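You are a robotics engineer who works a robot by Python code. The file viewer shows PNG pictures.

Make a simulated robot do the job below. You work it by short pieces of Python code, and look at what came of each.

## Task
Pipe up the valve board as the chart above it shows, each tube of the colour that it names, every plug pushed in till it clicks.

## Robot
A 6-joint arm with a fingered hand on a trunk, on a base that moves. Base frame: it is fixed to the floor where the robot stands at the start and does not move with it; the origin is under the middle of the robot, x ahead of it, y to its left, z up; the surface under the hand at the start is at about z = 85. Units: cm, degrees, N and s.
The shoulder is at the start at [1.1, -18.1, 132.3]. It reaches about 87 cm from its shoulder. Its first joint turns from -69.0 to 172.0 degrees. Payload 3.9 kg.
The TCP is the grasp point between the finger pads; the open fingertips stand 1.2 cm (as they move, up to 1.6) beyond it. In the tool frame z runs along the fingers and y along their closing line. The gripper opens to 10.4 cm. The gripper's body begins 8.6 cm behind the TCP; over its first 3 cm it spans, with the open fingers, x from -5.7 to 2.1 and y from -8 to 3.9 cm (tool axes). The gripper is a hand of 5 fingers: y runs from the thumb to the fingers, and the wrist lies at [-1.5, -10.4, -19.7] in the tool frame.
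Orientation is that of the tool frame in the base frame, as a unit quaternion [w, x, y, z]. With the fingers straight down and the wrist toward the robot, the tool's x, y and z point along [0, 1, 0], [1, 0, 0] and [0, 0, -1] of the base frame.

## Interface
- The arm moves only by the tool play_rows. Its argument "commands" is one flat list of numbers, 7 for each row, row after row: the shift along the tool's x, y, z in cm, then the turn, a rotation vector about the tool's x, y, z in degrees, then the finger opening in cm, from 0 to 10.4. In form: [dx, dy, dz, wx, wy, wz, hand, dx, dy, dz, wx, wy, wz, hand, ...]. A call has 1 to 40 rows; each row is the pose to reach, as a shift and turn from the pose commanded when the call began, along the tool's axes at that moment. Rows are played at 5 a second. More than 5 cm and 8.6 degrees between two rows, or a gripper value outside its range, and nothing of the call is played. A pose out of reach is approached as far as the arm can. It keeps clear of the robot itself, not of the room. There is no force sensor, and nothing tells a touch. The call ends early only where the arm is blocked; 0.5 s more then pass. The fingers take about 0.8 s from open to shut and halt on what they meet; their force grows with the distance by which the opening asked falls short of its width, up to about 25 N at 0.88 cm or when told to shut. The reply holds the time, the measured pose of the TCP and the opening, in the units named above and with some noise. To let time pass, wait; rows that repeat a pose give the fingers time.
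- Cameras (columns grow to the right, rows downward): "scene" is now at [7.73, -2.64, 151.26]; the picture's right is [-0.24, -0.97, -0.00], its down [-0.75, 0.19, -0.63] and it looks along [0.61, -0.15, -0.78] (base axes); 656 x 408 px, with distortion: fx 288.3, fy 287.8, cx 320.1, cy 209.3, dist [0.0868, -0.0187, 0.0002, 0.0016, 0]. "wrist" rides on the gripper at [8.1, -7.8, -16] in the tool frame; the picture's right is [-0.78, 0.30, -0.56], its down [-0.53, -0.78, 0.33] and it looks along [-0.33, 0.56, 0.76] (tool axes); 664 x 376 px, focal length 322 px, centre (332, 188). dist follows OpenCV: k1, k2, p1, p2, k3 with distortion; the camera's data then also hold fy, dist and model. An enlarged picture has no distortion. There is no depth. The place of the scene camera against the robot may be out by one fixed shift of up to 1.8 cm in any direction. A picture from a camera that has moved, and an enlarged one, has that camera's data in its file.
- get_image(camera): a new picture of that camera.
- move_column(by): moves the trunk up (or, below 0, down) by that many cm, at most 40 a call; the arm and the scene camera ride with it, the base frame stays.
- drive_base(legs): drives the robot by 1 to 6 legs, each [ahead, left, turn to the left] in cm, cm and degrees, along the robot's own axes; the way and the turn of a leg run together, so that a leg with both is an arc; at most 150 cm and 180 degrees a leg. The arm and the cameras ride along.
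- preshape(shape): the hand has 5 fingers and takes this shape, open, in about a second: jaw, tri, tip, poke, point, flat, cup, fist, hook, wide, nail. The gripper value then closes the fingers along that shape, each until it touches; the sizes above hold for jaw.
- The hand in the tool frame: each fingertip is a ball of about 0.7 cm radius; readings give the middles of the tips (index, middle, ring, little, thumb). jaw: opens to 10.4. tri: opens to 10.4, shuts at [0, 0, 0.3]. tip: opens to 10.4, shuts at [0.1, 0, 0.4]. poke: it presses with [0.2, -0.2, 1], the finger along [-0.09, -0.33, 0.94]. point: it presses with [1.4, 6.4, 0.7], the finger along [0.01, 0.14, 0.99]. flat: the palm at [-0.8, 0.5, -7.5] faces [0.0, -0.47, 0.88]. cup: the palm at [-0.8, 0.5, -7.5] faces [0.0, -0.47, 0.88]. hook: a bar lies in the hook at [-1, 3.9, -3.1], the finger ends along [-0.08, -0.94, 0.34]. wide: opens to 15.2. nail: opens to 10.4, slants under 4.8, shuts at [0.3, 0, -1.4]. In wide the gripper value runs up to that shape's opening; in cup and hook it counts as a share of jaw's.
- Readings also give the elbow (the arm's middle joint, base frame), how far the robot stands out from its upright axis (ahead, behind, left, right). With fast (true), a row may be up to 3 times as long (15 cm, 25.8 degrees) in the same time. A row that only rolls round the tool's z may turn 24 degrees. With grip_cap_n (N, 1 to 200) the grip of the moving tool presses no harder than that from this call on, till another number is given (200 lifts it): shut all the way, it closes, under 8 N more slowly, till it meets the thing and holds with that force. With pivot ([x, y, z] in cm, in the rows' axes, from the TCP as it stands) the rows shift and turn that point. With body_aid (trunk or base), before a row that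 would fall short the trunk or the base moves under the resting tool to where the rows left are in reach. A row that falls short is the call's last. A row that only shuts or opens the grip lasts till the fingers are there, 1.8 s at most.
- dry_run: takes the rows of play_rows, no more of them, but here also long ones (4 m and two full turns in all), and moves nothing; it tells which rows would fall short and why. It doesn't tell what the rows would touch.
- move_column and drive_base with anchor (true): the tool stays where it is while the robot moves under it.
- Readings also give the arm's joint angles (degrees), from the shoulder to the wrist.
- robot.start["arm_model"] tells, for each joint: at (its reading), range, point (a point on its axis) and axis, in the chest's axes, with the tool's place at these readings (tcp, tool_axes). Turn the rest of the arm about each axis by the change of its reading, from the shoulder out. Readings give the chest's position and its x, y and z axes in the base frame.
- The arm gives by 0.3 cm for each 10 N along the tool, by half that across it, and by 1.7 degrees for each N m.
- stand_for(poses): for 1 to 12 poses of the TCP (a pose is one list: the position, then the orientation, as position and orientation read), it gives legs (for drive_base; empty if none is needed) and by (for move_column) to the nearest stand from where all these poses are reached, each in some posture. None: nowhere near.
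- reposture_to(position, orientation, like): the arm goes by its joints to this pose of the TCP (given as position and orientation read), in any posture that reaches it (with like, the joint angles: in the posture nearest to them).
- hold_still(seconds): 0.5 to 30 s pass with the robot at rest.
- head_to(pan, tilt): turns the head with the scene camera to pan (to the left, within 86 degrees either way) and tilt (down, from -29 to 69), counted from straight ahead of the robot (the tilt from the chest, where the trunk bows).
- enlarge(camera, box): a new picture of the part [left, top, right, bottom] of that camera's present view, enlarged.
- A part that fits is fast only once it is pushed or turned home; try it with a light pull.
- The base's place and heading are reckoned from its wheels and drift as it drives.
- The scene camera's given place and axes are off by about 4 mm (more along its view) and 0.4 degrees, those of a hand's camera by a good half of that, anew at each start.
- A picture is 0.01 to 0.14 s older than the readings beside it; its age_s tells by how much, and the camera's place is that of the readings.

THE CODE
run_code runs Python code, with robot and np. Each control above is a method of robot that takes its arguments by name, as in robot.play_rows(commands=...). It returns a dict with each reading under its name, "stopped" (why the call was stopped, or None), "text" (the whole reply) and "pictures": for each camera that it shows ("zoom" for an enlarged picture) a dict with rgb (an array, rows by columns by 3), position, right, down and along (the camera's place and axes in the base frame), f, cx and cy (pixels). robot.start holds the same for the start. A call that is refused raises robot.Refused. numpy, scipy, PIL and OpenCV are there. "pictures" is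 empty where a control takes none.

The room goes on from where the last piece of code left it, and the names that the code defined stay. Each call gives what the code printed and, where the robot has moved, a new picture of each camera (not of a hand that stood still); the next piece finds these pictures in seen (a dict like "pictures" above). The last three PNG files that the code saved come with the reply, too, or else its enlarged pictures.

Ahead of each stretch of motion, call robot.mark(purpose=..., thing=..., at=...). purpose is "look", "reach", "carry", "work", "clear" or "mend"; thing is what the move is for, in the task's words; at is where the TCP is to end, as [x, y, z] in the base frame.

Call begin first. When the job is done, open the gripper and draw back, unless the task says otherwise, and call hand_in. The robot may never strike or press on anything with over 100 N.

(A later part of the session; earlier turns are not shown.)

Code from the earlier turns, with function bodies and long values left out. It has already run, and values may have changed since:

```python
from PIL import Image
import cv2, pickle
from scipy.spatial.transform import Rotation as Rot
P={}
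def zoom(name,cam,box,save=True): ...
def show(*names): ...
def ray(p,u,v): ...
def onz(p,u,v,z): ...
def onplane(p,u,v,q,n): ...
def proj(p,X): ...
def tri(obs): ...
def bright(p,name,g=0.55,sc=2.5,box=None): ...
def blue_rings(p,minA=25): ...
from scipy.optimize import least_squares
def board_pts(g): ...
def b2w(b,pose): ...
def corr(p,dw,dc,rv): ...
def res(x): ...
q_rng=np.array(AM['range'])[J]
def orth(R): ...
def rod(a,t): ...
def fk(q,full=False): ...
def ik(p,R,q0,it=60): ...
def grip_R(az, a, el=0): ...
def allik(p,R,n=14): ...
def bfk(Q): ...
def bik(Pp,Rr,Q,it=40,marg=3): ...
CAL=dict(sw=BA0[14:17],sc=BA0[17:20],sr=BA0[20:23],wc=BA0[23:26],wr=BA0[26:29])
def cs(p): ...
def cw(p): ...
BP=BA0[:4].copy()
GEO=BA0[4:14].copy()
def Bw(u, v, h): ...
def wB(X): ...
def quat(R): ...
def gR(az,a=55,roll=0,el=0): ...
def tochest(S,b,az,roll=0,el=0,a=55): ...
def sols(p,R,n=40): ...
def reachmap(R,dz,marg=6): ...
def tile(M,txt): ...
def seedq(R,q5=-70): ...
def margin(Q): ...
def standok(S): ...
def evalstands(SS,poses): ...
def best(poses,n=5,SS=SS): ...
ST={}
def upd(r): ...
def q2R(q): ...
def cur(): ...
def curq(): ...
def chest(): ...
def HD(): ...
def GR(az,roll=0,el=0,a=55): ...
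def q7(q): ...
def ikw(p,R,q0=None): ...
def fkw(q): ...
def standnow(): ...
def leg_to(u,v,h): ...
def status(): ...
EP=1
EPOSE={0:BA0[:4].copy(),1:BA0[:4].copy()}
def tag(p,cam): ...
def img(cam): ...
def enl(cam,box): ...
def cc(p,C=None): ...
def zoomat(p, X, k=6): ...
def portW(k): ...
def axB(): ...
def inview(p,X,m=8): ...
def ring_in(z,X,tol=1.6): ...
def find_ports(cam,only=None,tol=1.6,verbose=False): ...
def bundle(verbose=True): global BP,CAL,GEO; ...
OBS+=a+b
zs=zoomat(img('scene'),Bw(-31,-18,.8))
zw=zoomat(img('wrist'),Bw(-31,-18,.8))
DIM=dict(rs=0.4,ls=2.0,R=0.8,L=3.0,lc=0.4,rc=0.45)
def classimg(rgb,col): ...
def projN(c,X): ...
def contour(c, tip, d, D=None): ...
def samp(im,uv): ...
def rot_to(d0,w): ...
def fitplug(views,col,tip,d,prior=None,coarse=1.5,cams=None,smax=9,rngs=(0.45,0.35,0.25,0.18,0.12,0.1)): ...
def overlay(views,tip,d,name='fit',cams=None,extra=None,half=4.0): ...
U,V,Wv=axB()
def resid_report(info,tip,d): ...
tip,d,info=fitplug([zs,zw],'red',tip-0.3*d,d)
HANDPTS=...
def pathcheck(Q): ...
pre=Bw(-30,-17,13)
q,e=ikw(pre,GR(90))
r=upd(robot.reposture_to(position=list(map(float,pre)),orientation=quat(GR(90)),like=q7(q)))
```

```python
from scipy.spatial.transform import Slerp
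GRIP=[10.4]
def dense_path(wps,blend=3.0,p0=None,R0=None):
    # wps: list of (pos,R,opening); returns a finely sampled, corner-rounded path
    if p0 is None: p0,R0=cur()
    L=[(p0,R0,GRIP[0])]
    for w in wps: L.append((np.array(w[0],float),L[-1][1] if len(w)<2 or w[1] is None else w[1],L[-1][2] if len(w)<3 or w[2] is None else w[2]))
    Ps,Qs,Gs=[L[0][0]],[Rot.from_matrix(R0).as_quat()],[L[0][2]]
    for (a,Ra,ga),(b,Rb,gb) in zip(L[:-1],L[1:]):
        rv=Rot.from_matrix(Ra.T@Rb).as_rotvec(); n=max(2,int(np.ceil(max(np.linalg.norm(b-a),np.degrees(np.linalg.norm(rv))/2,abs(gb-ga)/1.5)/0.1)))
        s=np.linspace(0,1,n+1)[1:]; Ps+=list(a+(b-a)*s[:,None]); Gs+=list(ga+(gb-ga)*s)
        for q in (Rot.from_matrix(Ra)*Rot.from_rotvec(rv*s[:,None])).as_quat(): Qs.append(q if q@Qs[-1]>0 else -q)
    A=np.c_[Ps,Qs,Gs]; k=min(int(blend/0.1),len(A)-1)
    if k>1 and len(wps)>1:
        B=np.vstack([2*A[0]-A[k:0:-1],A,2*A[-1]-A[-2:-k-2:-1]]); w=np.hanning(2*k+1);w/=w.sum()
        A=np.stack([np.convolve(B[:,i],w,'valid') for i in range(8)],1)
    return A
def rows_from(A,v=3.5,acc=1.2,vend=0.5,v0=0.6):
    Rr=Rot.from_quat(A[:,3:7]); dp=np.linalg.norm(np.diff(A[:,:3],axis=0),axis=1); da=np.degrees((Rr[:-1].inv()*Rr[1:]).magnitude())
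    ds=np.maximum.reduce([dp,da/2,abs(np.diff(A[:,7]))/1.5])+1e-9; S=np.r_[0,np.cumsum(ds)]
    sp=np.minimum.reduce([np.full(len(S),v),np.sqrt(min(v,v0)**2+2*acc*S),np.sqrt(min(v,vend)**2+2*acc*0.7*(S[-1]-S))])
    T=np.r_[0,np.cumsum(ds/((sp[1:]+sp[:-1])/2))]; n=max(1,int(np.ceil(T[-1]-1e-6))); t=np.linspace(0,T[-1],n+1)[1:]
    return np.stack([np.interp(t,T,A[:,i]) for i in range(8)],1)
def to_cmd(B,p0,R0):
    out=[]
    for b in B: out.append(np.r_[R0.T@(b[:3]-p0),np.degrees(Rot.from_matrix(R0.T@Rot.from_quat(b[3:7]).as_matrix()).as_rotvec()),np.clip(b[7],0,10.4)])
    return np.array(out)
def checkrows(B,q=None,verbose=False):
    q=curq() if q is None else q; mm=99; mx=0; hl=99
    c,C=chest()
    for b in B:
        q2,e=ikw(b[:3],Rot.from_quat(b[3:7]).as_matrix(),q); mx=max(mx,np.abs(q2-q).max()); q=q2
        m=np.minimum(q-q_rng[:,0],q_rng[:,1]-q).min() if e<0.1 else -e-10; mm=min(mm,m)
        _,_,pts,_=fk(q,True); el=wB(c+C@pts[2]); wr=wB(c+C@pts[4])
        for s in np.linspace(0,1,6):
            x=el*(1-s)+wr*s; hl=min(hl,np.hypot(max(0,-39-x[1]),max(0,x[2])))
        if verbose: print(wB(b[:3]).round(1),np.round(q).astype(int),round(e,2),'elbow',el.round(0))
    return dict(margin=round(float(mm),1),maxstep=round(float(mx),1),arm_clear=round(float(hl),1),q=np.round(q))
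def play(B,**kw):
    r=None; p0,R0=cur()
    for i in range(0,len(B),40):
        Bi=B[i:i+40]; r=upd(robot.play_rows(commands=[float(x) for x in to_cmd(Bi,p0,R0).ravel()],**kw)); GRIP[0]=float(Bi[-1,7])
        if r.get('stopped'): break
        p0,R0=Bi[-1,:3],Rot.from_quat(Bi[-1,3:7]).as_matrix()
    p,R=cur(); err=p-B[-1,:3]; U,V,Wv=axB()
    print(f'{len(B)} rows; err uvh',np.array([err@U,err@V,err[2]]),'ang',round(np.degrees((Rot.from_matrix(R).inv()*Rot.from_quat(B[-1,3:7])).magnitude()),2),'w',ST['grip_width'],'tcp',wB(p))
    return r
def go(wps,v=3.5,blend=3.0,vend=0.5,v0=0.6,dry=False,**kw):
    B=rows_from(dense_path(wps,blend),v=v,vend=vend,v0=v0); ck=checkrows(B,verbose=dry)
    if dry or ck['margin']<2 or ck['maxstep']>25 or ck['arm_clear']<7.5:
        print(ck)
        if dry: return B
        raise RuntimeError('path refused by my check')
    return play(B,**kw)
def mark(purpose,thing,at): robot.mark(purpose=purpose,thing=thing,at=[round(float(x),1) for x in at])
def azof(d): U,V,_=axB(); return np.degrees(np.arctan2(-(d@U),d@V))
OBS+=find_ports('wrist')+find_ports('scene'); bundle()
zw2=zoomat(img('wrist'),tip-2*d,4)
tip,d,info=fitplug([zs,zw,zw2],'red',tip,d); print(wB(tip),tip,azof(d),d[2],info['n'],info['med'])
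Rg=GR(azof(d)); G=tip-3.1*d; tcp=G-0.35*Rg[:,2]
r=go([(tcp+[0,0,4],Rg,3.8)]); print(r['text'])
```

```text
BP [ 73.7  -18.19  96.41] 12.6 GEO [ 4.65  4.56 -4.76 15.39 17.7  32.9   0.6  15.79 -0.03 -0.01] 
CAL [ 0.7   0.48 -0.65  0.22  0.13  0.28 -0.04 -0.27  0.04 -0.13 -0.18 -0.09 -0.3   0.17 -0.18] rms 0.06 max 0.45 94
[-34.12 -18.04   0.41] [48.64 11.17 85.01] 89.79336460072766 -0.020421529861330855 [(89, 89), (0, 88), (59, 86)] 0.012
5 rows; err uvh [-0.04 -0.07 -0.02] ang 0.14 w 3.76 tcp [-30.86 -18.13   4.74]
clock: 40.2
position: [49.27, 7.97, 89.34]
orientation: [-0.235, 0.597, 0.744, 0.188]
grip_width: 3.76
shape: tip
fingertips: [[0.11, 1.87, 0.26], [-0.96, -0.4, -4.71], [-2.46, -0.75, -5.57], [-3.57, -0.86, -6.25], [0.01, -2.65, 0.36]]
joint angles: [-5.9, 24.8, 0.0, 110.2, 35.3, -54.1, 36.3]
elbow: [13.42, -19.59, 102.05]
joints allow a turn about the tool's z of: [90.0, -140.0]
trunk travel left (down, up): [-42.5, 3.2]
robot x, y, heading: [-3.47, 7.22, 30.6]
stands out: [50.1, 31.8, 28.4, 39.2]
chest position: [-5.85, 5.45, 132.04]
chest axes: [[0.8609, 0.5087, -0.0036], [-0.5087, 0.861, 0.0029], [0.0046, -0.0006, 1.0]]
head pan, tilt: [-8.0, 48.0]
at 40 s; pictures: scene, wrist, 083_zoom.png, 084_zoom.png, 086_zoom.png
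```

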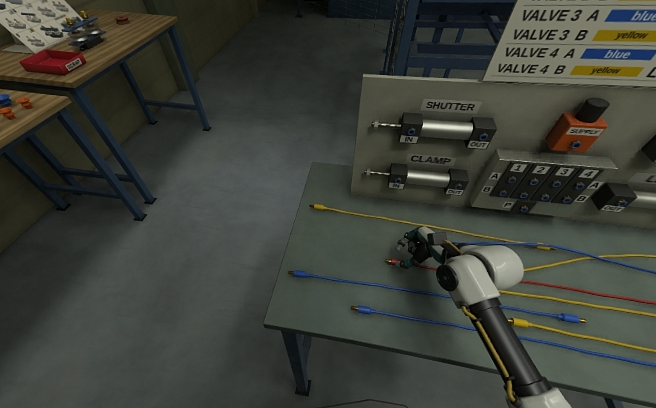

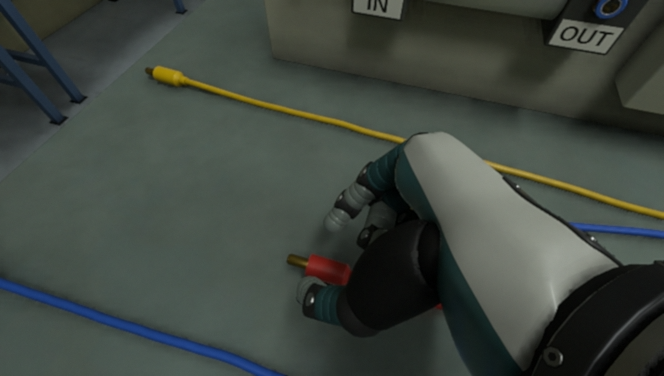

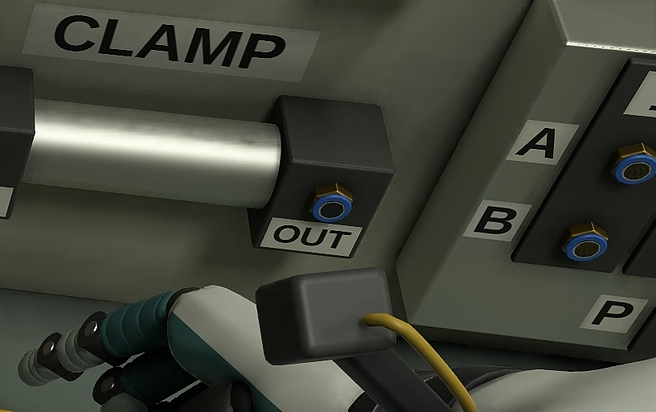

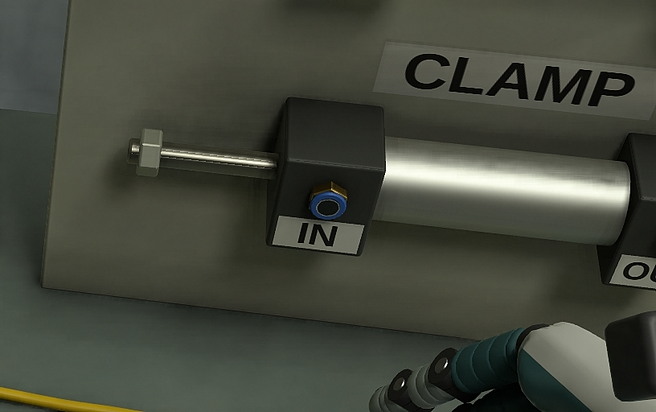

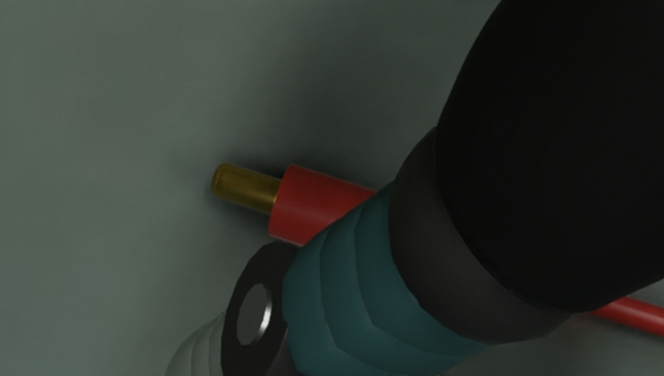

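```python
OBS+=find_ports('wrist'); rr=bundle()
def resrep(rr):
    key=None
    for o,r in zip(OBS,rr):
        k=(o[0]['cam'],o[0]['ep'],tuple(np.round(o[0]['position'],0)))
        if k!=key: print('\n',k[0],k[1],np.round(o[0]['position'],2),end=': '); key=k
        print(o[1],np.round(r,2),end=' ')
ORD=sorted(range(len(OBS)),key=lambda i:(OBS[i][0]['ep'],OBS[i][0]['cam'],tuple(np.round(OBS[i][0]['position'],0))))
OBS=[OBS[i] for i in ORD]; rr=rr[ORD]; resrep(rr)
zw3=zoomat(img('wrist'),tip-2*d,4); zs3=zoomat(img('scene'),tip-2*d,6)
for vs in ([zs,zw],[zw,zw2],[zw2,zw3],[zs3,zw3]):
    t_,d_,info=fitplug(vs,'red',tip,d,rngs=(.45,.45,.35,.25,.15,.1)); print('\n',t_,azof(d_),d_[2],info['n'],info['med'])
overlay([zs,zw,zw2,zw3],t_,d_)
```

```text
BP [ 73.7  -18.19  96.41] 12.6 GEO [ 4.65  4.56 -4.76 15.39 17.7  32.9   0.6  15.79 -0.03 -0.01] 
CAL [ 0.7   0.48 -0.65  0.22  0.13  0.28 -0.04 -0.27  0.04 -0.13 -0.18 -0.09 -0.3   0.17 -0.18] rms 0.06 max 0.45 94

 scene 0 [  5.98   3.44 150.21]: 1A [-0.  0.] 2A [ 0.   -0.01] 3A [-0.02  0.  ] 4A [-0. -0.] 1B [ 0.   -0.01] 2B [-0. -0.] 3B [-0.01 -0.  ] 4B [-0.01 -0.  ] P [ 0. -0.] SUP [0.01 0.01] CLAMP_OUT [-0.   -0.01] CLAMP_IN [-0. -0.] SHUT_IN [-0.  0.] SHUT_OUT [-0.  0.] 
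 scene 0 [  7.73  -2.64 151.26]: 1A [-0.01 -0.01] 2A [-0.01  0.  ] 3A [-0.02  0.01] 4A [-0.02  0.01] 1B [-0.   -0.01] 2B [-0.01 -0.  ] 3B [-0.02  0.01] 4B [-0.03  0.01] P [-0.01 -0.  ] SUP [-0.01 -0.01] HOOD_OUT [-0.02  0.  ] HOOD_IN [-0.02  0.03] LIFT_OUT [-0.01 -0.  ] CLAMP_OUT [ 0.   -0.01] LIFT_IN [-0.01 -0.01] CLAMP_IN [ 0.   -0.01] SHUT_IN [-0.01 -0.  ] SHUT_OUT [0.01 0.01] 
 scene 0 [ 10.1   -2.07 156.33]: 1A [-0.  0.] 2A [-0.  0.] 3A [-0.01 -0.  ] 4A [-0.01  0.01] 1B [ 0.01 -0.01] 2B [ 0.   -0.01] 3B [-0.01 -0.  ] 4B [-0.01  0.  ] P [ 0.01 -0.01] HOOD_OUT [-0.02  0.01] HOOD_IN [-0.    0.02] LIFT_OUT [-0.03  0.02] CLAMP_OUT [ 0.02 -0.  ] LIFT_IN [-0.    0.01] CLAMP_IN [ 0.01 -0.02] SHUT_IN [ 0.01 -0.  ] SHUT_OUT [ 0.   -0.01] 
 wrist 0 [ 27.5  -18.31 140.93]: 1A [-0.01  0.01] 2A [0.   0.01] 3A [0.03 0.02] 4A [0.04 0.01] 1B [-0.02  0.02] 2B [-0.01  0.02] 3B [0.   0.03] 4B [0.02 0.02] P [-0.01  0.03] SUP [ 0.07 -0.  ] HOOD_OUT [ 0.09 -0.  ] HOOD_IN [0.08 0.  ] LIFT_OUT [0.03 0.01] CLAMP_OUT [-0.08  0.02] 
 scene 1 [  4.42   9.96 151.69]: 2A [ 0.01 -0.  ] 2B [-0.08 -0.02] 3A [ 0. -0.] 3B [ 0.01 -0.01] 4A [ 0.01 -0.  ] 4B [ 0.01 -0.01] LIFT_OUT [-0.01 -0.  ] P [ 0.02 -0.  ] SUP [-0.01  0.01] SHUT_IN [0.03 0.01] CLAMP_OUT [0.03 0.  ] CLAMP_IN [ 0.04 -0.  ] 1A [ 0.02 -0.  ] 1B [ 0.02 -0.01] 2A [ 0.01 -0.01] 2B [ 0.01 -0.01] 3A [0. 0.] 3B [ 0.01 -0.01] 4A [0.   0.01] 4B [0.01 0.01] LIFT_OUT [-0.01  0.01] SUP [-0.01  0.02] SHUT_OUT [0.01 0.01] SHUT_IN [0.03 0.01] CLAMP_OUT [0.02 0.01] CLAMP_IN [ 0.04 -0.01] 
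 wrist 1 [ 29.4    5.48 140.96]: SHUT_IN [-0.36 -0.21] CLAMP_OUT [-0.42 -0.14] CLAMP_IN [-0.45 -0.2 ] 
 wrist 1 [ 42.89   3.33 115.26]: CLAMP_OUT [-0.   -0.02] CLAMP_IN [ 0.02 -0.01] 
 [49.48 11.17 83.75] 89.34872163884549 -0.030011598227019452 [(89, 89), (65, 88)] 0.023

 [48.26 10.5  87.41] 84.15308294247848 -0.26463856838319094 [(77, 85), (54, 83)] 0.027

 [48.48 10.87 86.09] 86.68056043790743 -0.17353592251407382 [(57, 84), (64, 85)] 0.022

 [49.06 11.24 84.37] 90.11246031145619 -0.020084642172554113 [(69, 89), (85, 85)] 0.024
at 40 s; pictures: fit.png
```

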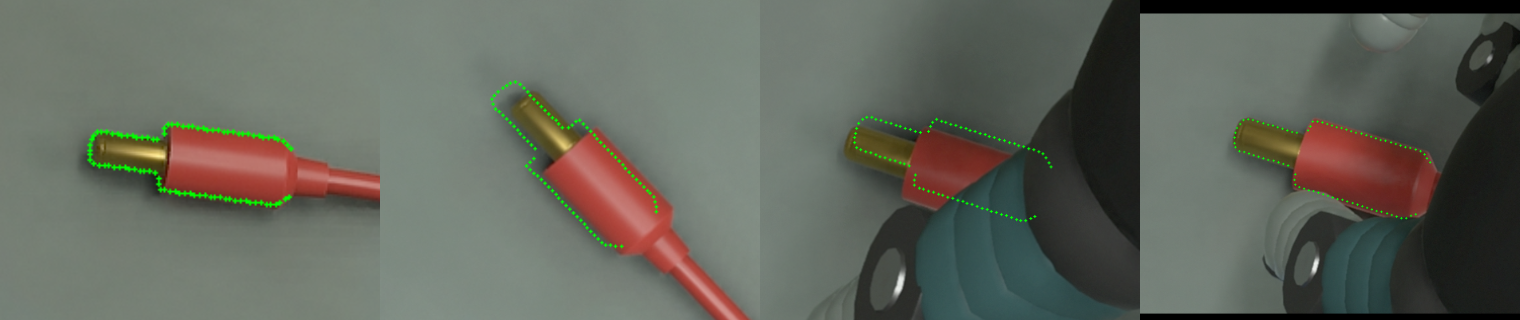

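```python
def bundle_test(mode,loss='linear',pri=(1.0,.3,.3,.2,.2),extra=0):
    eps=sorted({o[0]['ep'] for o in OBS}); ne=len(eps)
    x0=np.r_[GEO,np.zeros(15),EPOSE[eps[0]][2],np.concatenate([EPOSE[e][[0,1,3]] for e in eps]),np.zeros(ne),0,0]
    N=len(OBS); pos=np.array([o[0]['position'] for o in OBS]); Rm=np.array([orth(np.c_[o[0]['right'],o[0]['down'],o[0]['along']]) for o in OBS])
    isw=np.array([o[0]['cam']=='wrist' for o in OBS]); hdg=np.radians([o[0]['hd'] for o in OBS])*mode; ei=np.array([eps.index(o[0]['ep']) for o in OBS])
    nrm=np.array([[(o[2][0]-o[0]['cx'])/o[0]['f'],(o[2][1]-o[0]['cy'])/o[0]['f']] for o in OBS]); ki=[o[1] for o in OBS]
    def f(x):
        D=board_pts(x[:10]); sw,sc,sr,wc,wr=x[10:25].reshape(5,3); E=x[26:26+3*ne].reshape(-1,3)[ei]; dz=x[26+3*ne:-2]
        b=np.array([D[k] for k in ki]); s,c=np.sin(E[:,2]),np.cos(E[:,2])
        X=np.c_[E[:,0]+b[:,0]*s-b[:,2]*c,E[:,1]-b[:,0]*c-b[:,2]*s,x[25]+dz[ei]+b[:,1]]
        sh=np.c_[np.cos(hdg)*sw[0]-np.sin(hdg)*sw[1],np.sin(hdg)*sw[0]+np.cos(hdg)*sw[1],np.full(N,sw[2])]*(~isw)[:,None]
        Y=np.einsum('nji,nj->ni',Rm,X-pos-sh)-np.where(isw[:,None],wc,sc)
        Y=np.where(isw[:,None],Y@Rot.from_rotvec(np.radians(wr)).as_matrix(),Y@Rot.from_rotvec(np.radians(sr)).as_matrix())
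        r=(Y[:,:2]/Y[:,2:]*(1+np.where(isw,x[-1],x[-2]))[:,None]-nrm)*Y[:,2:]/0.03
        return np.r_[r.ravel(),sw/pri[0],sc/pri[1],sr/pri[2],wc/pri[3],wr/pri[4],dz/0.05,x[-2:]/(extra or 1e-5)]
    s=least_squares(f,x0,loss=loss,x_scale='jac'); x=s.x; rr=s.fun[:2*N].reshape(-1,2)*0.03
    print(mode,'cost',round(s.cost,1),'max',abs(rr).max().round(2),'GEO',x[:10],'\n  CAL',x[10:25],'z',x[25:].round(3),x[-2:]*100)
    return rr
for m in (1,0):
    for ex in (0,0.02): rr=bundle_test(m,extra=ex)
bundle_test(1,pri=(2,2,1,1,1));
```

```text
1 cost 213.0 max 0.2 GEO [ 4.6   4.51 -4.7  15.23 17.48 32.52  0.59 15.6  -0.01 -0.02] 
  CAL [ 1.23  0.64 -0.35  0.37  0.16  0.15 -0.05 -0.34  0.05 -0.61 -0.86 -0.35 -0.45  0.56  0.08] z [ 97.32  73.72 -17.58   0.22  73.39 -17.61   0.22   0.1   -0.1   -0.     0.  ] [-0.  0.]
1 cost 210.8 max 0.2 GEO [ 4.59  4.5  -4.69 15.18 17.46 32.47  0.59 15.57 -0.04 -0.01] 
  CAL [ 1.33  0.66 -0.36  0.41  0.19  0.36 -0.07 -0.35  0.06 -0.64 -0.87 -0.36 -0.43  0.57  0.09] z [ 97.34  73.69 -17.56   0.22  73.36 -17.54   0.22   0.1   -0.1   -0.     0.  ] [-0.29  0.11]
0 cost 25.2 max 0.08 GEO [ 4.61  4.51 -4.71 15.22 17.53 32.56  0.59 15.63 -0.05 -0.01] 
  CAL [ 1.24  0.8  -0.79  0.12  0.17  0.16 -0.04 -0.24  0.02  0.06 -0.54 -0.32 -0.22 -0.2  -0.43] z [ 97.    73.76 -17.34   0.23  73.65 -17.8    0.22  -0.     0.     0.    -0.  ] [ 0. -0.]
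0 cost 24.4 max 0.08 GEO [ 4.61  4.51 -4.71 15.23 17.53 32.56  0.59 15.63 -0.04 -0.01] 
  CAL [ 1.24  0.79 -0.83  0.09  0.15  0.03 -0.03 -0.24  0.02  0.05 -0.54 -0.3  -0.21 -0.2  -0.43] z [ 96.99  73.78 -17.34   0.23  73.65 -17.79   0.22  -0.01   0.01   0.    -0.  ] [ 0.17 -0.01]
1 cost 181.1 max 0.2 GEO [ 4.56  4.48 -4.66 15.11 17.35 32.28  0.59 15.48 -0.02 -0.01] 
  CAL [ 2.33  0.52 -0.79  0.36  0.18  0.07 -0.05 -0.33  0.05 -0.79 -1.56  0.34 -0.56  0.79  0.17] z [ 97.33  74.27 -17.58   0.22  73.81 -16.96   0.22   0.09  -0.09  -0.     0.  ] [-0.  0.]
at 40 s; pictures: none, as the robot has not moved
```

```python
def cc(p,C=None):
    C=C or CAL
    if p['cam']=='wrist': return corr(p,0,C['wc'],C['wr'])
    return corr(p,C['sw'],C['sc'],C['sr'])
XOBS=[]  # (picture, world point, pixel, sigma) known points, e.g. fingertips
def bundle(verbose=True):
    global CAL,GEO,BP
    eps=sorted({o[0]['ep'] for o in OBS}); ne=len(eps)
    x0=np.r_[GEO,CAL['sw'],CAL['sc'],CAL['sr'],CAL['wc'],CAL['wr'],EPOSE[eps[0]][2],np.concatenate([EPOSE[e][[0,1,3]] for e in eps]),np.zeros(ne)]
    AO=OBS+XOBS; N0=len(OBS); N=len(AO); pos=np.array([o[0]['position'] for o in AO]); Rm=np.array([orth(np.c_[o[0]['right'],o[0]['down'],o[0]['along']]) for o in AO])
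    isw=np.array([o[0]['cam']=='wrist' for o in AO]); ei=np.array([eps.index(o[0]['ep']) for o in OBS])
    nrm=np.array([[(o[2][0]-o[0]['cx'])/o[0]['f'],(o[2][1]-o[0]['cy'])/o[0]['f']] for o in AO]); kn=list(board_pts(GEO)); ki=np.array([kn.index(o[1]) for o in OBS])
    XK=np.array([o[1] for o in XOBS]).reshape(-1,3); sg=np.r_[np.full(N0,0.04),[o[3] for o in XOBS]][:,None]
    def f(x):
        D=board_pts(x[:10]); sw,sc,sr,wc,wr=x[10:25].reshape(5,3); E=x[26:26+3*ne].reshape(-1,3)[ei]; dz=x[26+3*ne:]
        b=np.array([D[k] for k in kn])[ki]; s,c=np.sin(E[:,2]),np.cos(E[:,2])
        X=np.vstack([np.c_[E[:,0]+b[:,0]*s-b[:,2]*c,E[:,1]-b[:,0]*c-b[:,2]*s,x[25]+dz[ei]+b[:,1]],XK])
        Y=np.einsum('nji,nj->ni',Rm,X-pos-sw*(~isw)[:,None])-np.where(isw[:,None],wc,sc)
        Y=np.where(isw[:,None],Y@Rot.from_rotvec(np.radians(wr)).as_matrix(),Y@Rot.from_rotvec(np.radians(sr)).as_matrix())
        r=((Y[:,:2]/Y[:,2:]-nrm)*Y[:,2:]/sg).ravel(); r=np.sign(r)*np.sqrt(2*(np.sqrt(1+r*r)-1))
        return np.r_[r,sw/1.0,sc/0.35,sr/0.35,wc/0.25,wr/0.25,dz/0.03,x[8:10]/0.02]
    s=least_squares(f,x0,x_scale='jac'); x=s.x
    GEO=x[:10]; CAL=dict(zip(['sw','sc','sr','wc','wr'],x[10:25].reshape(5,3))); dz=x[26+3*ne:]
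    for i,e in enumerate(eps): E=x[26+3*i:29+3*i]; EPOSE[e]=np.array([E[0],E[1],x[25]+dz[i],E[2]])
    BP=EPOSE[EP].copy(); r=s.fun[:2*N].reshape(-1,2); rr=np.sign(r)*np.sqrt((r*r/2+1)**2-1)*sg
    if verbose: print('BP',BP[:3],round(HD(),2),'GEO',GEO[:8],'\nCAL',np.array(list(CAL.values())).ravel(),'rms',np.sqrt((rr**2).mean()).round(3),'max',np.abs(rr).max().round(2),N)
    return rr
rr=bundle()
for vs in ([zs,zw],[zw,zw2],[zw2,zw3],[zs3,zw3],[zs,zw,zw2,zw3]):
    t_,d_,info=fitplug(vs,'red',tip,d,rngs=(.45,.45,.35,.25,.15,.1)); print(t_,round(azof(d_),1),round(d_[2],3),info['n'],info['med'])
def tipsW(): p,R=cur(); return np.array([p+R@np.array(t) for t in ST['fingertips']])
def drawtips(z,name,which=(0,4),g=0.6):
    a=(255*(z['rgb']/255.)**g).astype(np.uint8).copy(); c=cc(z)
    for X in tipsW()[list(which)]:
        u,v=projN(c,X[None])[0]; r=0.7*c['f']/((X-c['position'])@c['along']); cv2.circle(a,(int(u),int(v)),int(r),(0,255,0),1)
    Image.fromarray(a).save(name+'.png')
p,R=cur(); za=zoomat(img('wrist'),p,3); zb=zoomat(img('scene'),p,6); drawtips(za,'a');drawtips(zb,'b'); overlay([zs,zw,zw2,zw3],t_,d_)
```

```text
BP [ 73.76 -17.83  96.9 ] 12.7 GEO [ 4.61  4.52 -4.71 15.26 17.55 32.61  0.6  15.66] 
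CAL [ 1.23  0.8  -0.79  0.13  0.18  0.17 -0.02 -0.25  0.02  0.06 -0.51 -0.27 -0.2  -0.19 -0.43] rms 0.013 max 0.09 94
[48.64 11.19 86.12] 90.5 0.006 [(88, 88), (87, 88)] 0.006
[48.81 11.1  85.69] 87.4 -0.154 [(87, 87), (57, 85)] 0.007
[48.67 10.92 86.45] 87.1 -0.167 [(57, 84), (65, 85)] 0.024
[48.97 11.14 85.62] 90.8 0.017 [(65, 88), (86, 86)] 0.017
[48.67 11.18 86.07] 90.5 0.007 [(88, 88), (88, 88), (61, 87), (54, 86)] 0.017
at 40 s; pictures: a.png, b.png, fit.png
```

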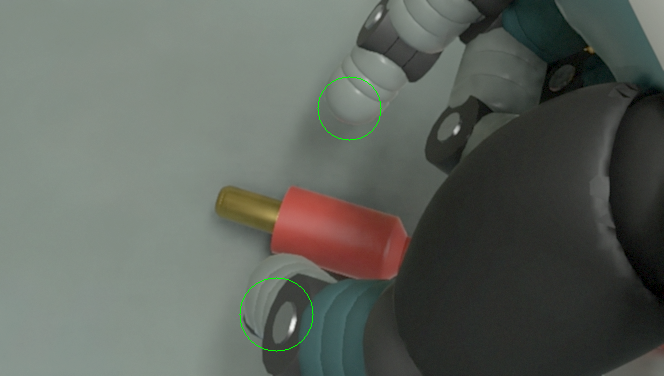

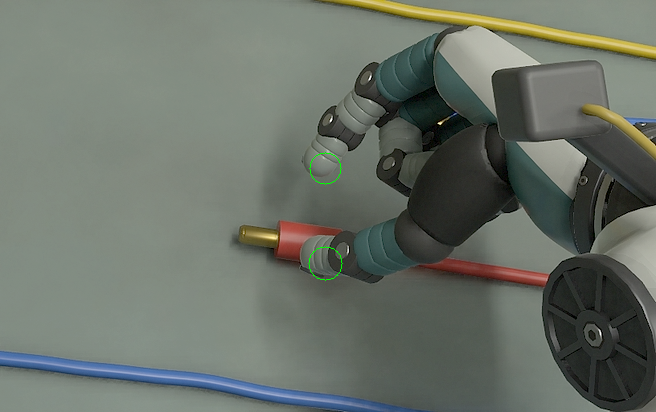

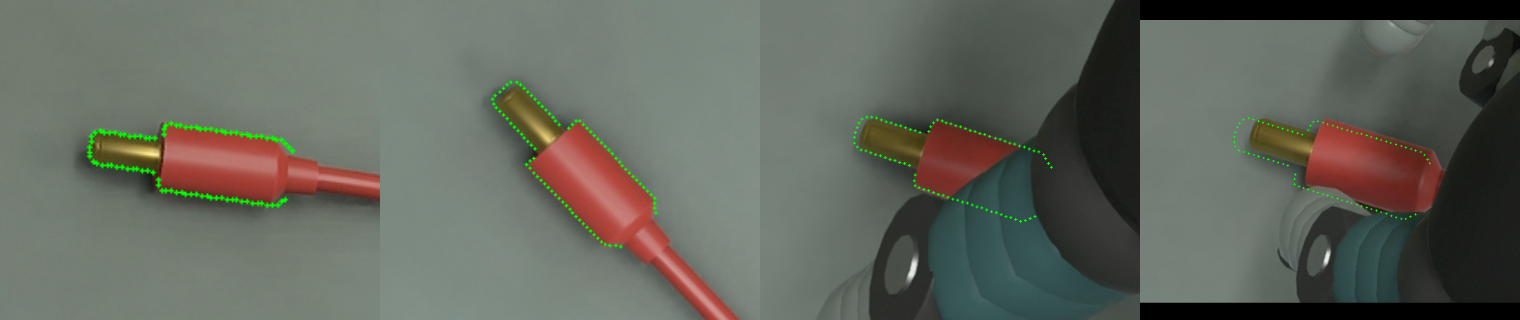

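```python
r=upd(robot.hold_still(seconds=0.5)); print(r['text'])
p,R=cur(); za=zoomat(img('wrist'),p,3); zb=zoomat(img('scene'),p,6); drawtips(za,'a');drawtips(zb,'b')
def single(v,col,tip,d,s=1.7):
    z0=tip[2]
    t_,d_,info=fitplug([v],col,tip,d,prior=lambda t,dd:[(t[2]-z0)/0.01,dd[2]/0.005])
    return projN(cc(v),(t_-s*d_)[None])[0],t_,d_,info
tip=np.array([48.8,11.15,85.8]); d=-U
FO=[]
for v in [zs,zw,zw2,zw3,zs3,za,zb]:
    px,t_,d_,info=single(v,'red',tip,d); FO.append((v,px)); print(v['cam'],v['position'],t_,round(azof(d_),1),info['n'],info['med'])
```

```text
clock: 40.7
position: [49.23, 7.95, 89.34]
orientation: [-0.235, 0.597, 0.744, 0.188]
grip_width: 3.75
shape: tip
fingertips: [[0.03, 2.6, 0.3], [-0.95, -0.39, -4.69], [-2.46, -0.67, -5.5], [-3.58, -0.74, -6.14], [0.01, -2.65, 0.36]]
joint angles: [-6.0, 24.8, 0.0, 110.3, 35.3, -54.1, 36.3]
elbow: [13.49, -20.05, 101.91]
trunk travel left (down, up): [-42.5, 3.2]
robot x, y, heading: [-3.47, 7.22, 30.6]
stands out: [50.3, 31.8, 28.4, 39.2]
chest position: [-5.85, 5.45, 132.04]
chest axes: [[0.8609, 0.5087, -0.0036], [-0.5087, 0.861, 0.0029], [0.0046, -0.0007, 1.0]]
head pan, tilt: [-8.0, 48.0]
scene [  4.42   9.96 151.69] [48.84 11.21 85.8 ] 90.4 [(88, 88)] 0.005
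wrist [ 29.4    5.48 140.96] [48.76 11.18 85.8 ] 90.3 [(88, 88)] 0.006
wrist [ 42.89   3.33 115.26] [48.76 11.11 85.8 ] 90.2 [(59, 86)] 0.006
wrist [ 42.28   3.69 107.07] [48.93 11.04 85.8 ] 90.4 [(86, 86)] 0.01
scene [  4.41  10.04 151.64] [48.85 11.2  85.8 ] 90.4 [(65, 88)] 0.014
wrist [ 42.24   3.68 107.07] [48.93 11.05 85.8 ] 90.4 [(87, 87)] 0.015
scene [  4.41  10.04 151.64] [48.84 11.2  85.8 ] 90.4 [(65, 88)] 0.011
at 41 s; pictures: scene, wrist, a.png, b.png
```

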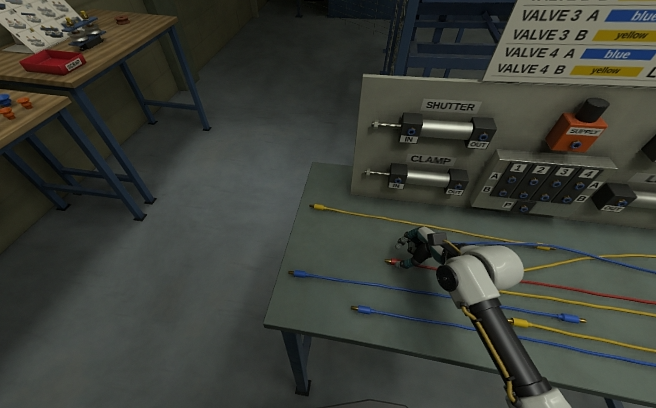

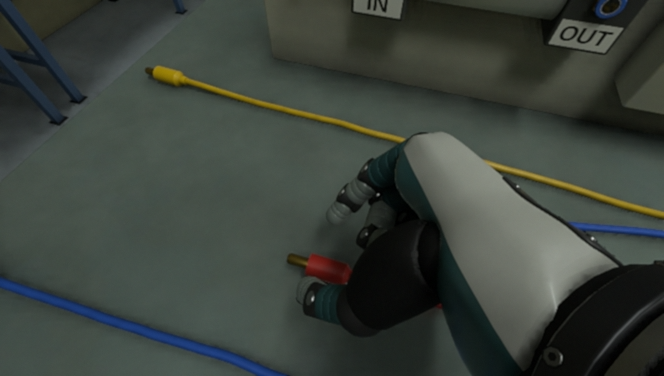

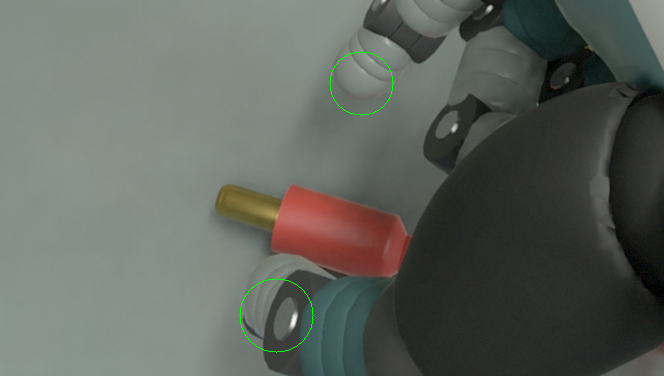

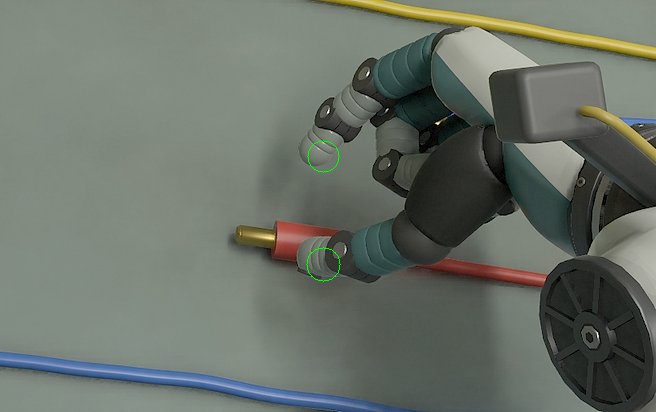

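```python
def slim(z): return {k:v for k,v in z.items() if k!='rgb'}
T=tipsW()
XOBS=[(slim(za),T[0],np.array([364,69.]),0.06),(slim(za),T[4],np.array([283,294.]),0.08),(slim(zb),T[0],np.array([315,152.]),0.08),(slim(zb),T[4],np.array([314,255.]),0.1)]
FOBS=[(slim(v),'red0',px) for v,px in FO[:4]+FO[5:]]
FPT={'red0':tip-1.7*d}
def bundle(verbose=True):
    global CAL,GEO,BP
    eps=sorted({o[0]['ep'] for o in OBS}); ne=len(eps); fn=list(FPT)
    x0=np.r_[GEO,CAL['sw'],CAL['sc'],CAL['sr'],CAL['wc'],CAL['wr'],EPOSE[eps[0]][2],np.concatenate([EPOSE[e][[0,1,3]] for e in eps]),np.zeros(ne),np.concatenate([FPT[k] for k in fn])]
    AO=OBS+XOBS+FOBS; N0=len(OBS); N=len(AO); pos=np.array([o[0]['position'] for o in AO]); Rm=np.array([orth(np.c_[o[0]['right'],o[0]['down'],o[0]['along']]) for o in AO])
    isw=np.array([o[0]['cam']=='wrist' for o in AO]); ei=np.array([eps.index(o[0]['ep']) for o in OBS]); fi=[fn.index(o[1]) for o in FOBS]
    nrm=np.array([[(o[2][0]-o[0]['cx'])/o[0]['f'],(o[2][1]-o[0]['cy'])/o[0]['f']] for o in AO]); kn=list(board_pts(GEO)); ki=np.array([kn.index(o[1]) for o in OBS])
    XK=np.array([o[1] for o in XOBS]).reshape(-1,3); sg=np.r_[np.full(N0,0.05),[o[3] for o in XOBS],np.full(len(FOBS),0.04)][:,None]
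    def f(x):
        D=board_pts(x[:10]); sw,sc,sr,wc,wr=x[10:25].reshape(5,3); E=x[26:26+3*ne].reshape(-1,3)[ei]; dz=x[26+3*ne:26+4*ne]
        b=np.array([D[k] for k in kn])[ki]; s,c=np.sin(E[:,2]),np.cos(E[:,2])
        X=np.vstack([np.c_[E[:,0]+b[:,0]*s-b[:,2]*c,E[:,1]-b[:,0]*c-b[:,2]*s,x[25]+dz[ei]+b[:,1]],XK,x[26+4*ne:].reshape(-1,3)[fi]])
        Y=np.einsum('nji,nj->ni',Rm,X-pos-sw*(~isw)[:,None])-np.where(isw[:,None],wc,sc)
        Y=np.where(isw[:,None],Y@Rot.from_rotvec(np.radians(wr)).as_matrix(),Y@Rot.from_rotvec(np.radians(sr)).as_matrix())
        r=((Y[:,:2]/Y[:,2:]-nrm)*Y[:,2:]/sg).ravel(); r=np.sign(r)*np.sqrt(2*(np.sqrt(1+r*r)-1))
        return np.r_[r,sw/1.0,sc/0.35,sr/0.35,wc/0.25,wr/0.25,dz/0.03,x[8:10]/0.02]
    s=least_squares(f,x0,x_scale='jac'); x=s.x
    GEO=x[:10]; CAL=dict(zip(['sw','sc','sr','wc','wr'],x[10:25].reshape(5,3))); dz=x[26+3*ne:26+4*ne]
    for k,X in zip(fn,x[26+4*ne:].reshape(-1,3)): FPT[k]=X
    for i,e in enumerate(eps): E=x[26+3*i:29+3*i]; EPOSE[e]=np.array([E[0],E[1],x[25]+dz[i],E[2]])
    BP=EPOSE[EP].copy(); r=s.fun[:2*N].reshape(-1,2); rr=np.sign(r)*np.sqrt((r*r/2+1)**2-1)*sg
    if verbose: print('BP',BP[:3],round(HD(),2),'GEO',GEO[:8],'\nCAL',np.array(list(CAL.values())).ravel(),'rms',np.sqrt((rr**2).mean()).round(3),'max',np.abs(rr).max().round(2),N)
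    return rr
rr=bundle(); print(rr[len(OBS)-5:].T, FPT)
drawtips(za,'a');drawtips(zb,'b')
```

```text
BP [ 73.24 -17.97  97.14] 12.67 GEO [ 4.59  4.5  -4.69 15.18 17.45 32.42  0.59 15.57] 
CAL [ 1.11  0.54 -0.86  0.17  0.17  0.11 -0.05 -0.27  0.03 -0.05 -0.24 -0.41 -0.24 -0.05 -0.35] rms 0.032 max 0.21 104
[[-0.03 -0.09 -0.04  0.21  0.17  0.01 -0.02  0.12  0.12  0.01  0.01  0.1  -0.04 -0.04  0.  ]
 [ 0.03 -0.01 -0.01 -0.12 -0.13  0.01  0.07 -0.07  0.13  0.01  0.   -0.08  0.01  0.02 -0.  ]] {'red0': array([48.88,  9.25, 86.02])}
at 41 s; pictures: a.png, b.png
```

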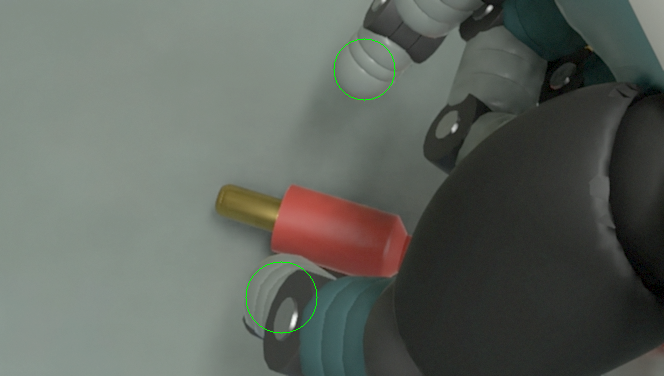

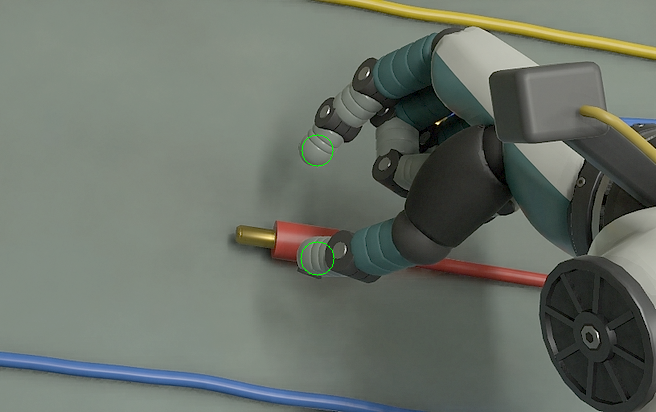

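```python
TZ=85.2
px,tip,d,info=single(za,'red',np.array([48.6,10.9,TZ+.77]),-U); print(tip,azof(d),info['n'],info['med'])
def grasp_pose(tip,d,s=3.1,dz=0.05):
    Rg=GR(azof(d)); G=tip-s*d; return G-0.34*Rg[:,2]+[0,0,dz],Rg
tcp,Rg=grasp_pose(tip,d)
r=go([(tcp,Rg,3.8)],v=1.5,vend=0.3); print(ST['fingertips'],tipsW()[[0,4]])
p,R=cur(); za=zoomat(img('wrist'),p,3); zb=zoomat(img('scene'),p,6); drawtips(za,'a');drawtips(zb,'b')
```

```text
[48.56 10.89 85.97] 90.279805142415 [(86, 87)] 0.019
3 rows; err uvh [-0.09  0.09 -0.03] ang 0.42 w 3.75 tcp [-30.37 -17.65   1.07]
[[0.03, 2.6, 0.3], [-0.95, -0.39, -4.69], [-2.46, -0.67, -5.5], [-3.58, -0.74, -6.14], [0.01, -2.65, 0.36]] [[51.86  8.55 86.04]
 [46.73  7.42 85.98]]
at 42 s; pictures: scene, wrist, a.png, b.png
```

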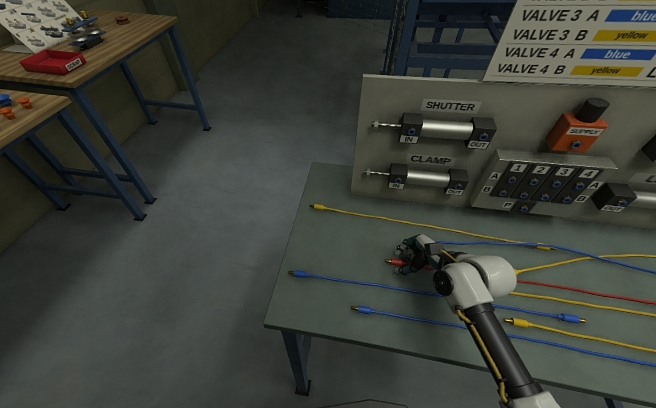

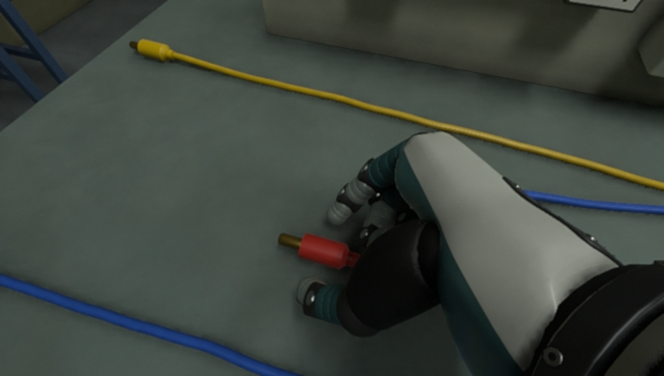

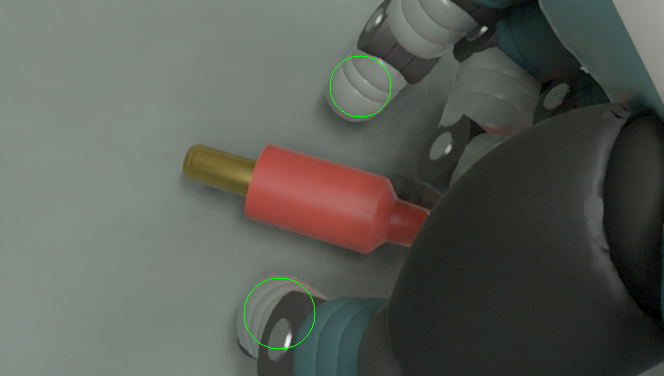

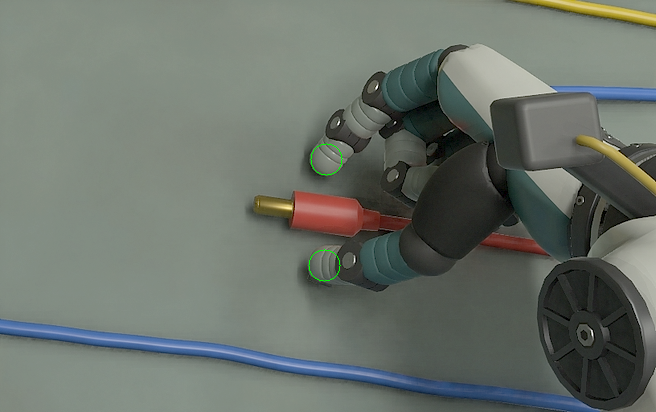

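```python
def camT(z,tool):
    p,R=tool; return R.T@(np.array(z['position'])-p), R.T@orth(np.c_[z['right'],z['down'],z['along']])
Ts=[camT(P['w0'],(np.array(robot.start['position']),q2R(robot.start['orientation']))),camT(FO[5][0],FO[5][0]['tool']),camT(zw,zw['tool']),camT(zw2,zw2['tool'])]
for t in Ts: print(t[0],Rot.from_matrix(t[1]).as_rotvec(degrees=True))
CP=np.mean([t[0] for t in Ts[:3]],0); CR=Rot.from_matrix([t[1] for t in Ts[:3]]).mean().as_matrix()
def toolof(z):
    R=orth(np.c_[z['right'],z['down'],z['along']])@CR.T; return np.array(z['position'])-R@CP,R
def sync():
    z=img('wrist'); p,R=toolof(z); ST['position']=p; ST['orientation']=quat(R); z['tool']=(p,R); return z
sync(); print(cur()[0],tcp)
def grip(ws,**kw):
    r=upd(robot.play_rows(commands=[float(x) for w in ws for x in [0,0,0,0,0,0,w]],**kw)); GRIP[0]=ws[-1]; return r
r=grip([2.4,0]); print(ST['grip_width'],ST['fingertips'])
mark('carry','red tube plug',portW('P'))
p,R=cur(); r=go([(p+[0,0,5],R,0)],v=2); print(ST['fingertips'])
w=sync(); p,R=cur(); za=zoomat(w,p,3); zb=zoomat(img('scene'),p,6); drawtips(za,'a');drawtips(zb,'b')
```

```text
[  8.13  -7.73 -16.04] [-38.52  38.44 143.78]
[  8.    -7.76 -16.04] [-38.38  38.4  143.63]
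[  7.96  -7.65 -16.16] [-38.77  38.47 143.56]
[  8.1  -7.9 -15.9] [-38.28  38.41 143.65]
[49.17  7.8  86.26] [49.3   7.68 86.3 ]
1.37 [[0.26, 0.8, 0.16], [-0.84, -0.38, -5.33], [-2.44, -0.71, -6.13], [-3.66, -0.78, -6.67], [0.27, -0.68, 0.14]]
4 rows; err uvh [-0.03 -0.04 -0.39] ang 0.26 w 0.07 tcp [-30.33 -17.7    6.09]
[[0.05, 0.91, 0.33], [-0.87, -0.34, -4.78], [-2.46, -0.69, -5.7], [-3.61, -0.87, -6.32], [0.02, -0.7, 0.3]]
at 45 s; pictures: scene, wrist, a.png, b.png
```

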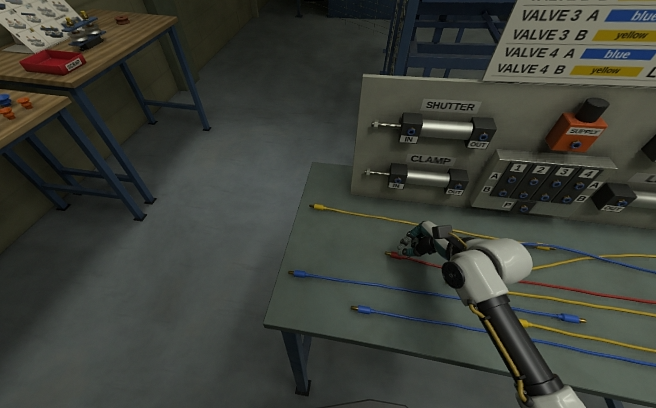

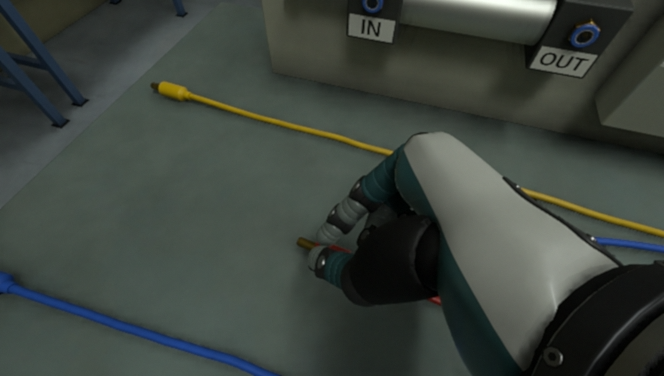

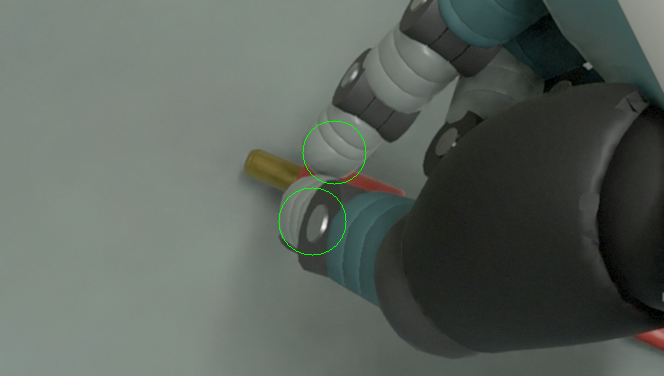

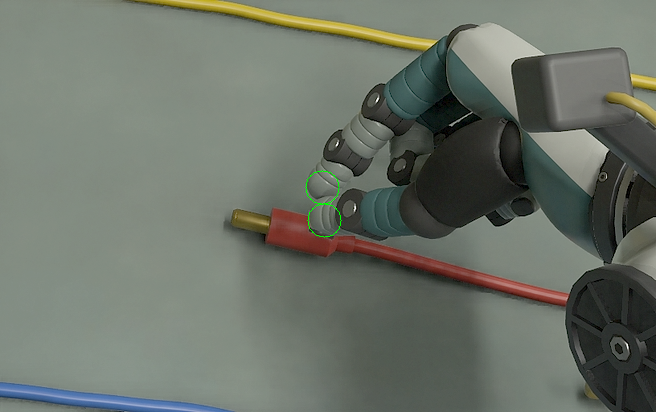

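```python
for i in range(3):
    z=img('wrist'); print(z['position'],z['along'],z['age_s'])
TZ=84.65
px,tip,d,info=single(zb,'red',np.array([48.3,10.9,TZ+.77]),-U); print(tip,azof(d),info['n'],info['med'])
tcp,Rg=grasp_pose(tip,d,dz=0)
mark('mend','red tube plug',tcp)
r=go([(tcp+[0,0,2.5],Rg,3.8)],v=1.5)
w=sync(); za=zoomat(w,tip-2*d,3); px,t2,d2,info=single(za,'red',tip,d); print(t2,azof(d2),info['n'],info['med'])
t3,d3,info=fitplug([za,zb],'red',t2,d2); print(t3,azof(d3),d3[2],info['n'],info['med']); overlay([za,zb],t3,d3)
```

```text
[ 42.23   3.55 109.18] [ 0.5   0.28 -0.82] 0.023
[ 42.23   3.55 109.18] [ 0.5   0.28 -0.82] 0.023
[ 42.23   3.55 109.18] [ 0.5   0.28 -0.82] 0.023
[50.39  9.33 85.42] 91.97205098654646 [(26, 88)] 0.052
4 rows; err uvh [ 0.09  0.12 -0.09] ang 0.32 w 3.5 tcp [-28.27 -16.07   3.46]
[50.97 11.63 85.42] 83.859119971305 [(84, 84)] 0.019
[50.77 11.4  86.07] 82.37181096803778 -0.05664896089998561 [(84, 84), (76, 89)] 0.015
at 47 s; pictures: scene, wrist, fit.png
```

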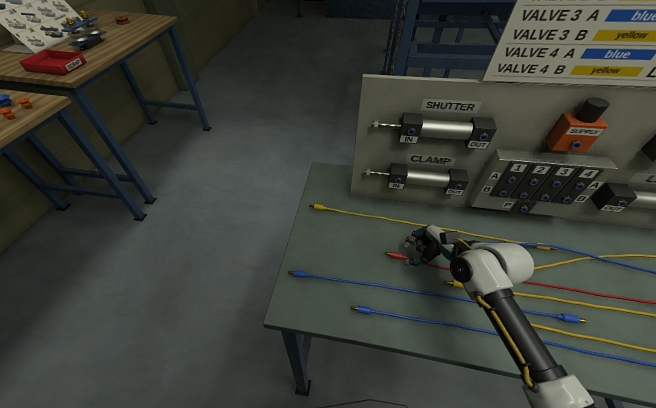

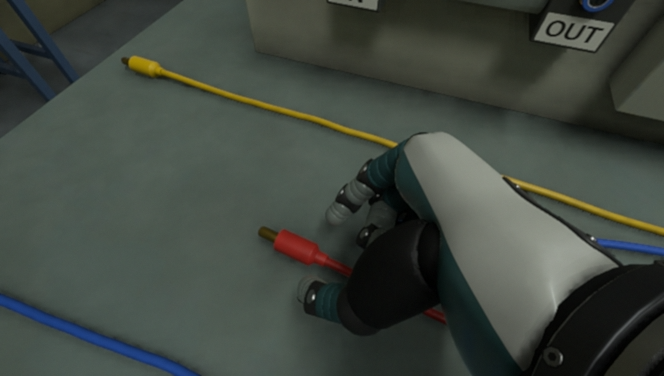

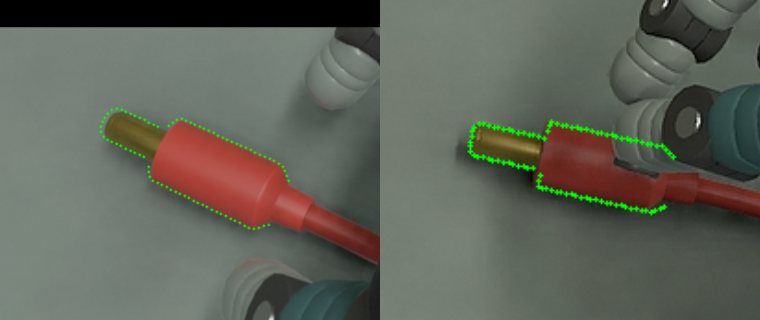

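```python
tip,d=(t2+t3)/2,d2
tip[2]=TZ+.77
tcp,Rg=grasp_pose(tip,d,dz=0)
r=go([(tcp+[0,0,1.6],Rg,3.8),(tcp+[0,0,0.5],Rg,3.8)],v=1.5,vend=0.3,blend=1); print(ST['fingertips'][0],ST['fingertips'][4],tipsW()[[0,4],2])
def nudge(dw,w=None,n=1,**kw):
    p,R=cur(); dl=R.T@np.array(dw,float); w=GRIP[0] if w is None else w
    r=upd(robot.play_rows(commands=[float(x) for i in range(1,n+1) for x in [*(dl*i/n),0,0,0,w]],**kw)); GRIP[0]=w; return r
zc=tcp[2]+0.5
for i in range(4):
    z0=cur()[0][2]; nudge([0,0,-0.25]); zc-=0.25; ft=np.array(ST['fingertips'])
    print('cmd',round(zc,2),'meas',cur()[0],ft[0],ft[4],tipsW()[[0,4],2])
    if z0-cur()[0][2]<0.15 or abs(ft[0,2]-0.3)>0.06 or abs(ft[4,2]-0.36)>0.06: break
w=sync(); p,R=cur(); za=zoomat(w,p,3); zb=zoomat(img('scene'),p,6); drawtips(za,'a');drawtips(zb,'b')
```

```text
5 rows; err uvh [0.11 0.07 0.04] ang 0.47 w 3.56 tcp [-30.29 -15.64   1.59]
[0.11, 2.6, 0.39] [-0.03, -2.64, 0.25] [85.96 86.04]
cmd 85.95 meas [51.32  8.18 86.21] [0.08 2.47 0.41] [-0.04 -2.64  0.23] [85.9  86.02]
at 49 s; pictures: scene, wrist, a.png, b.png
```

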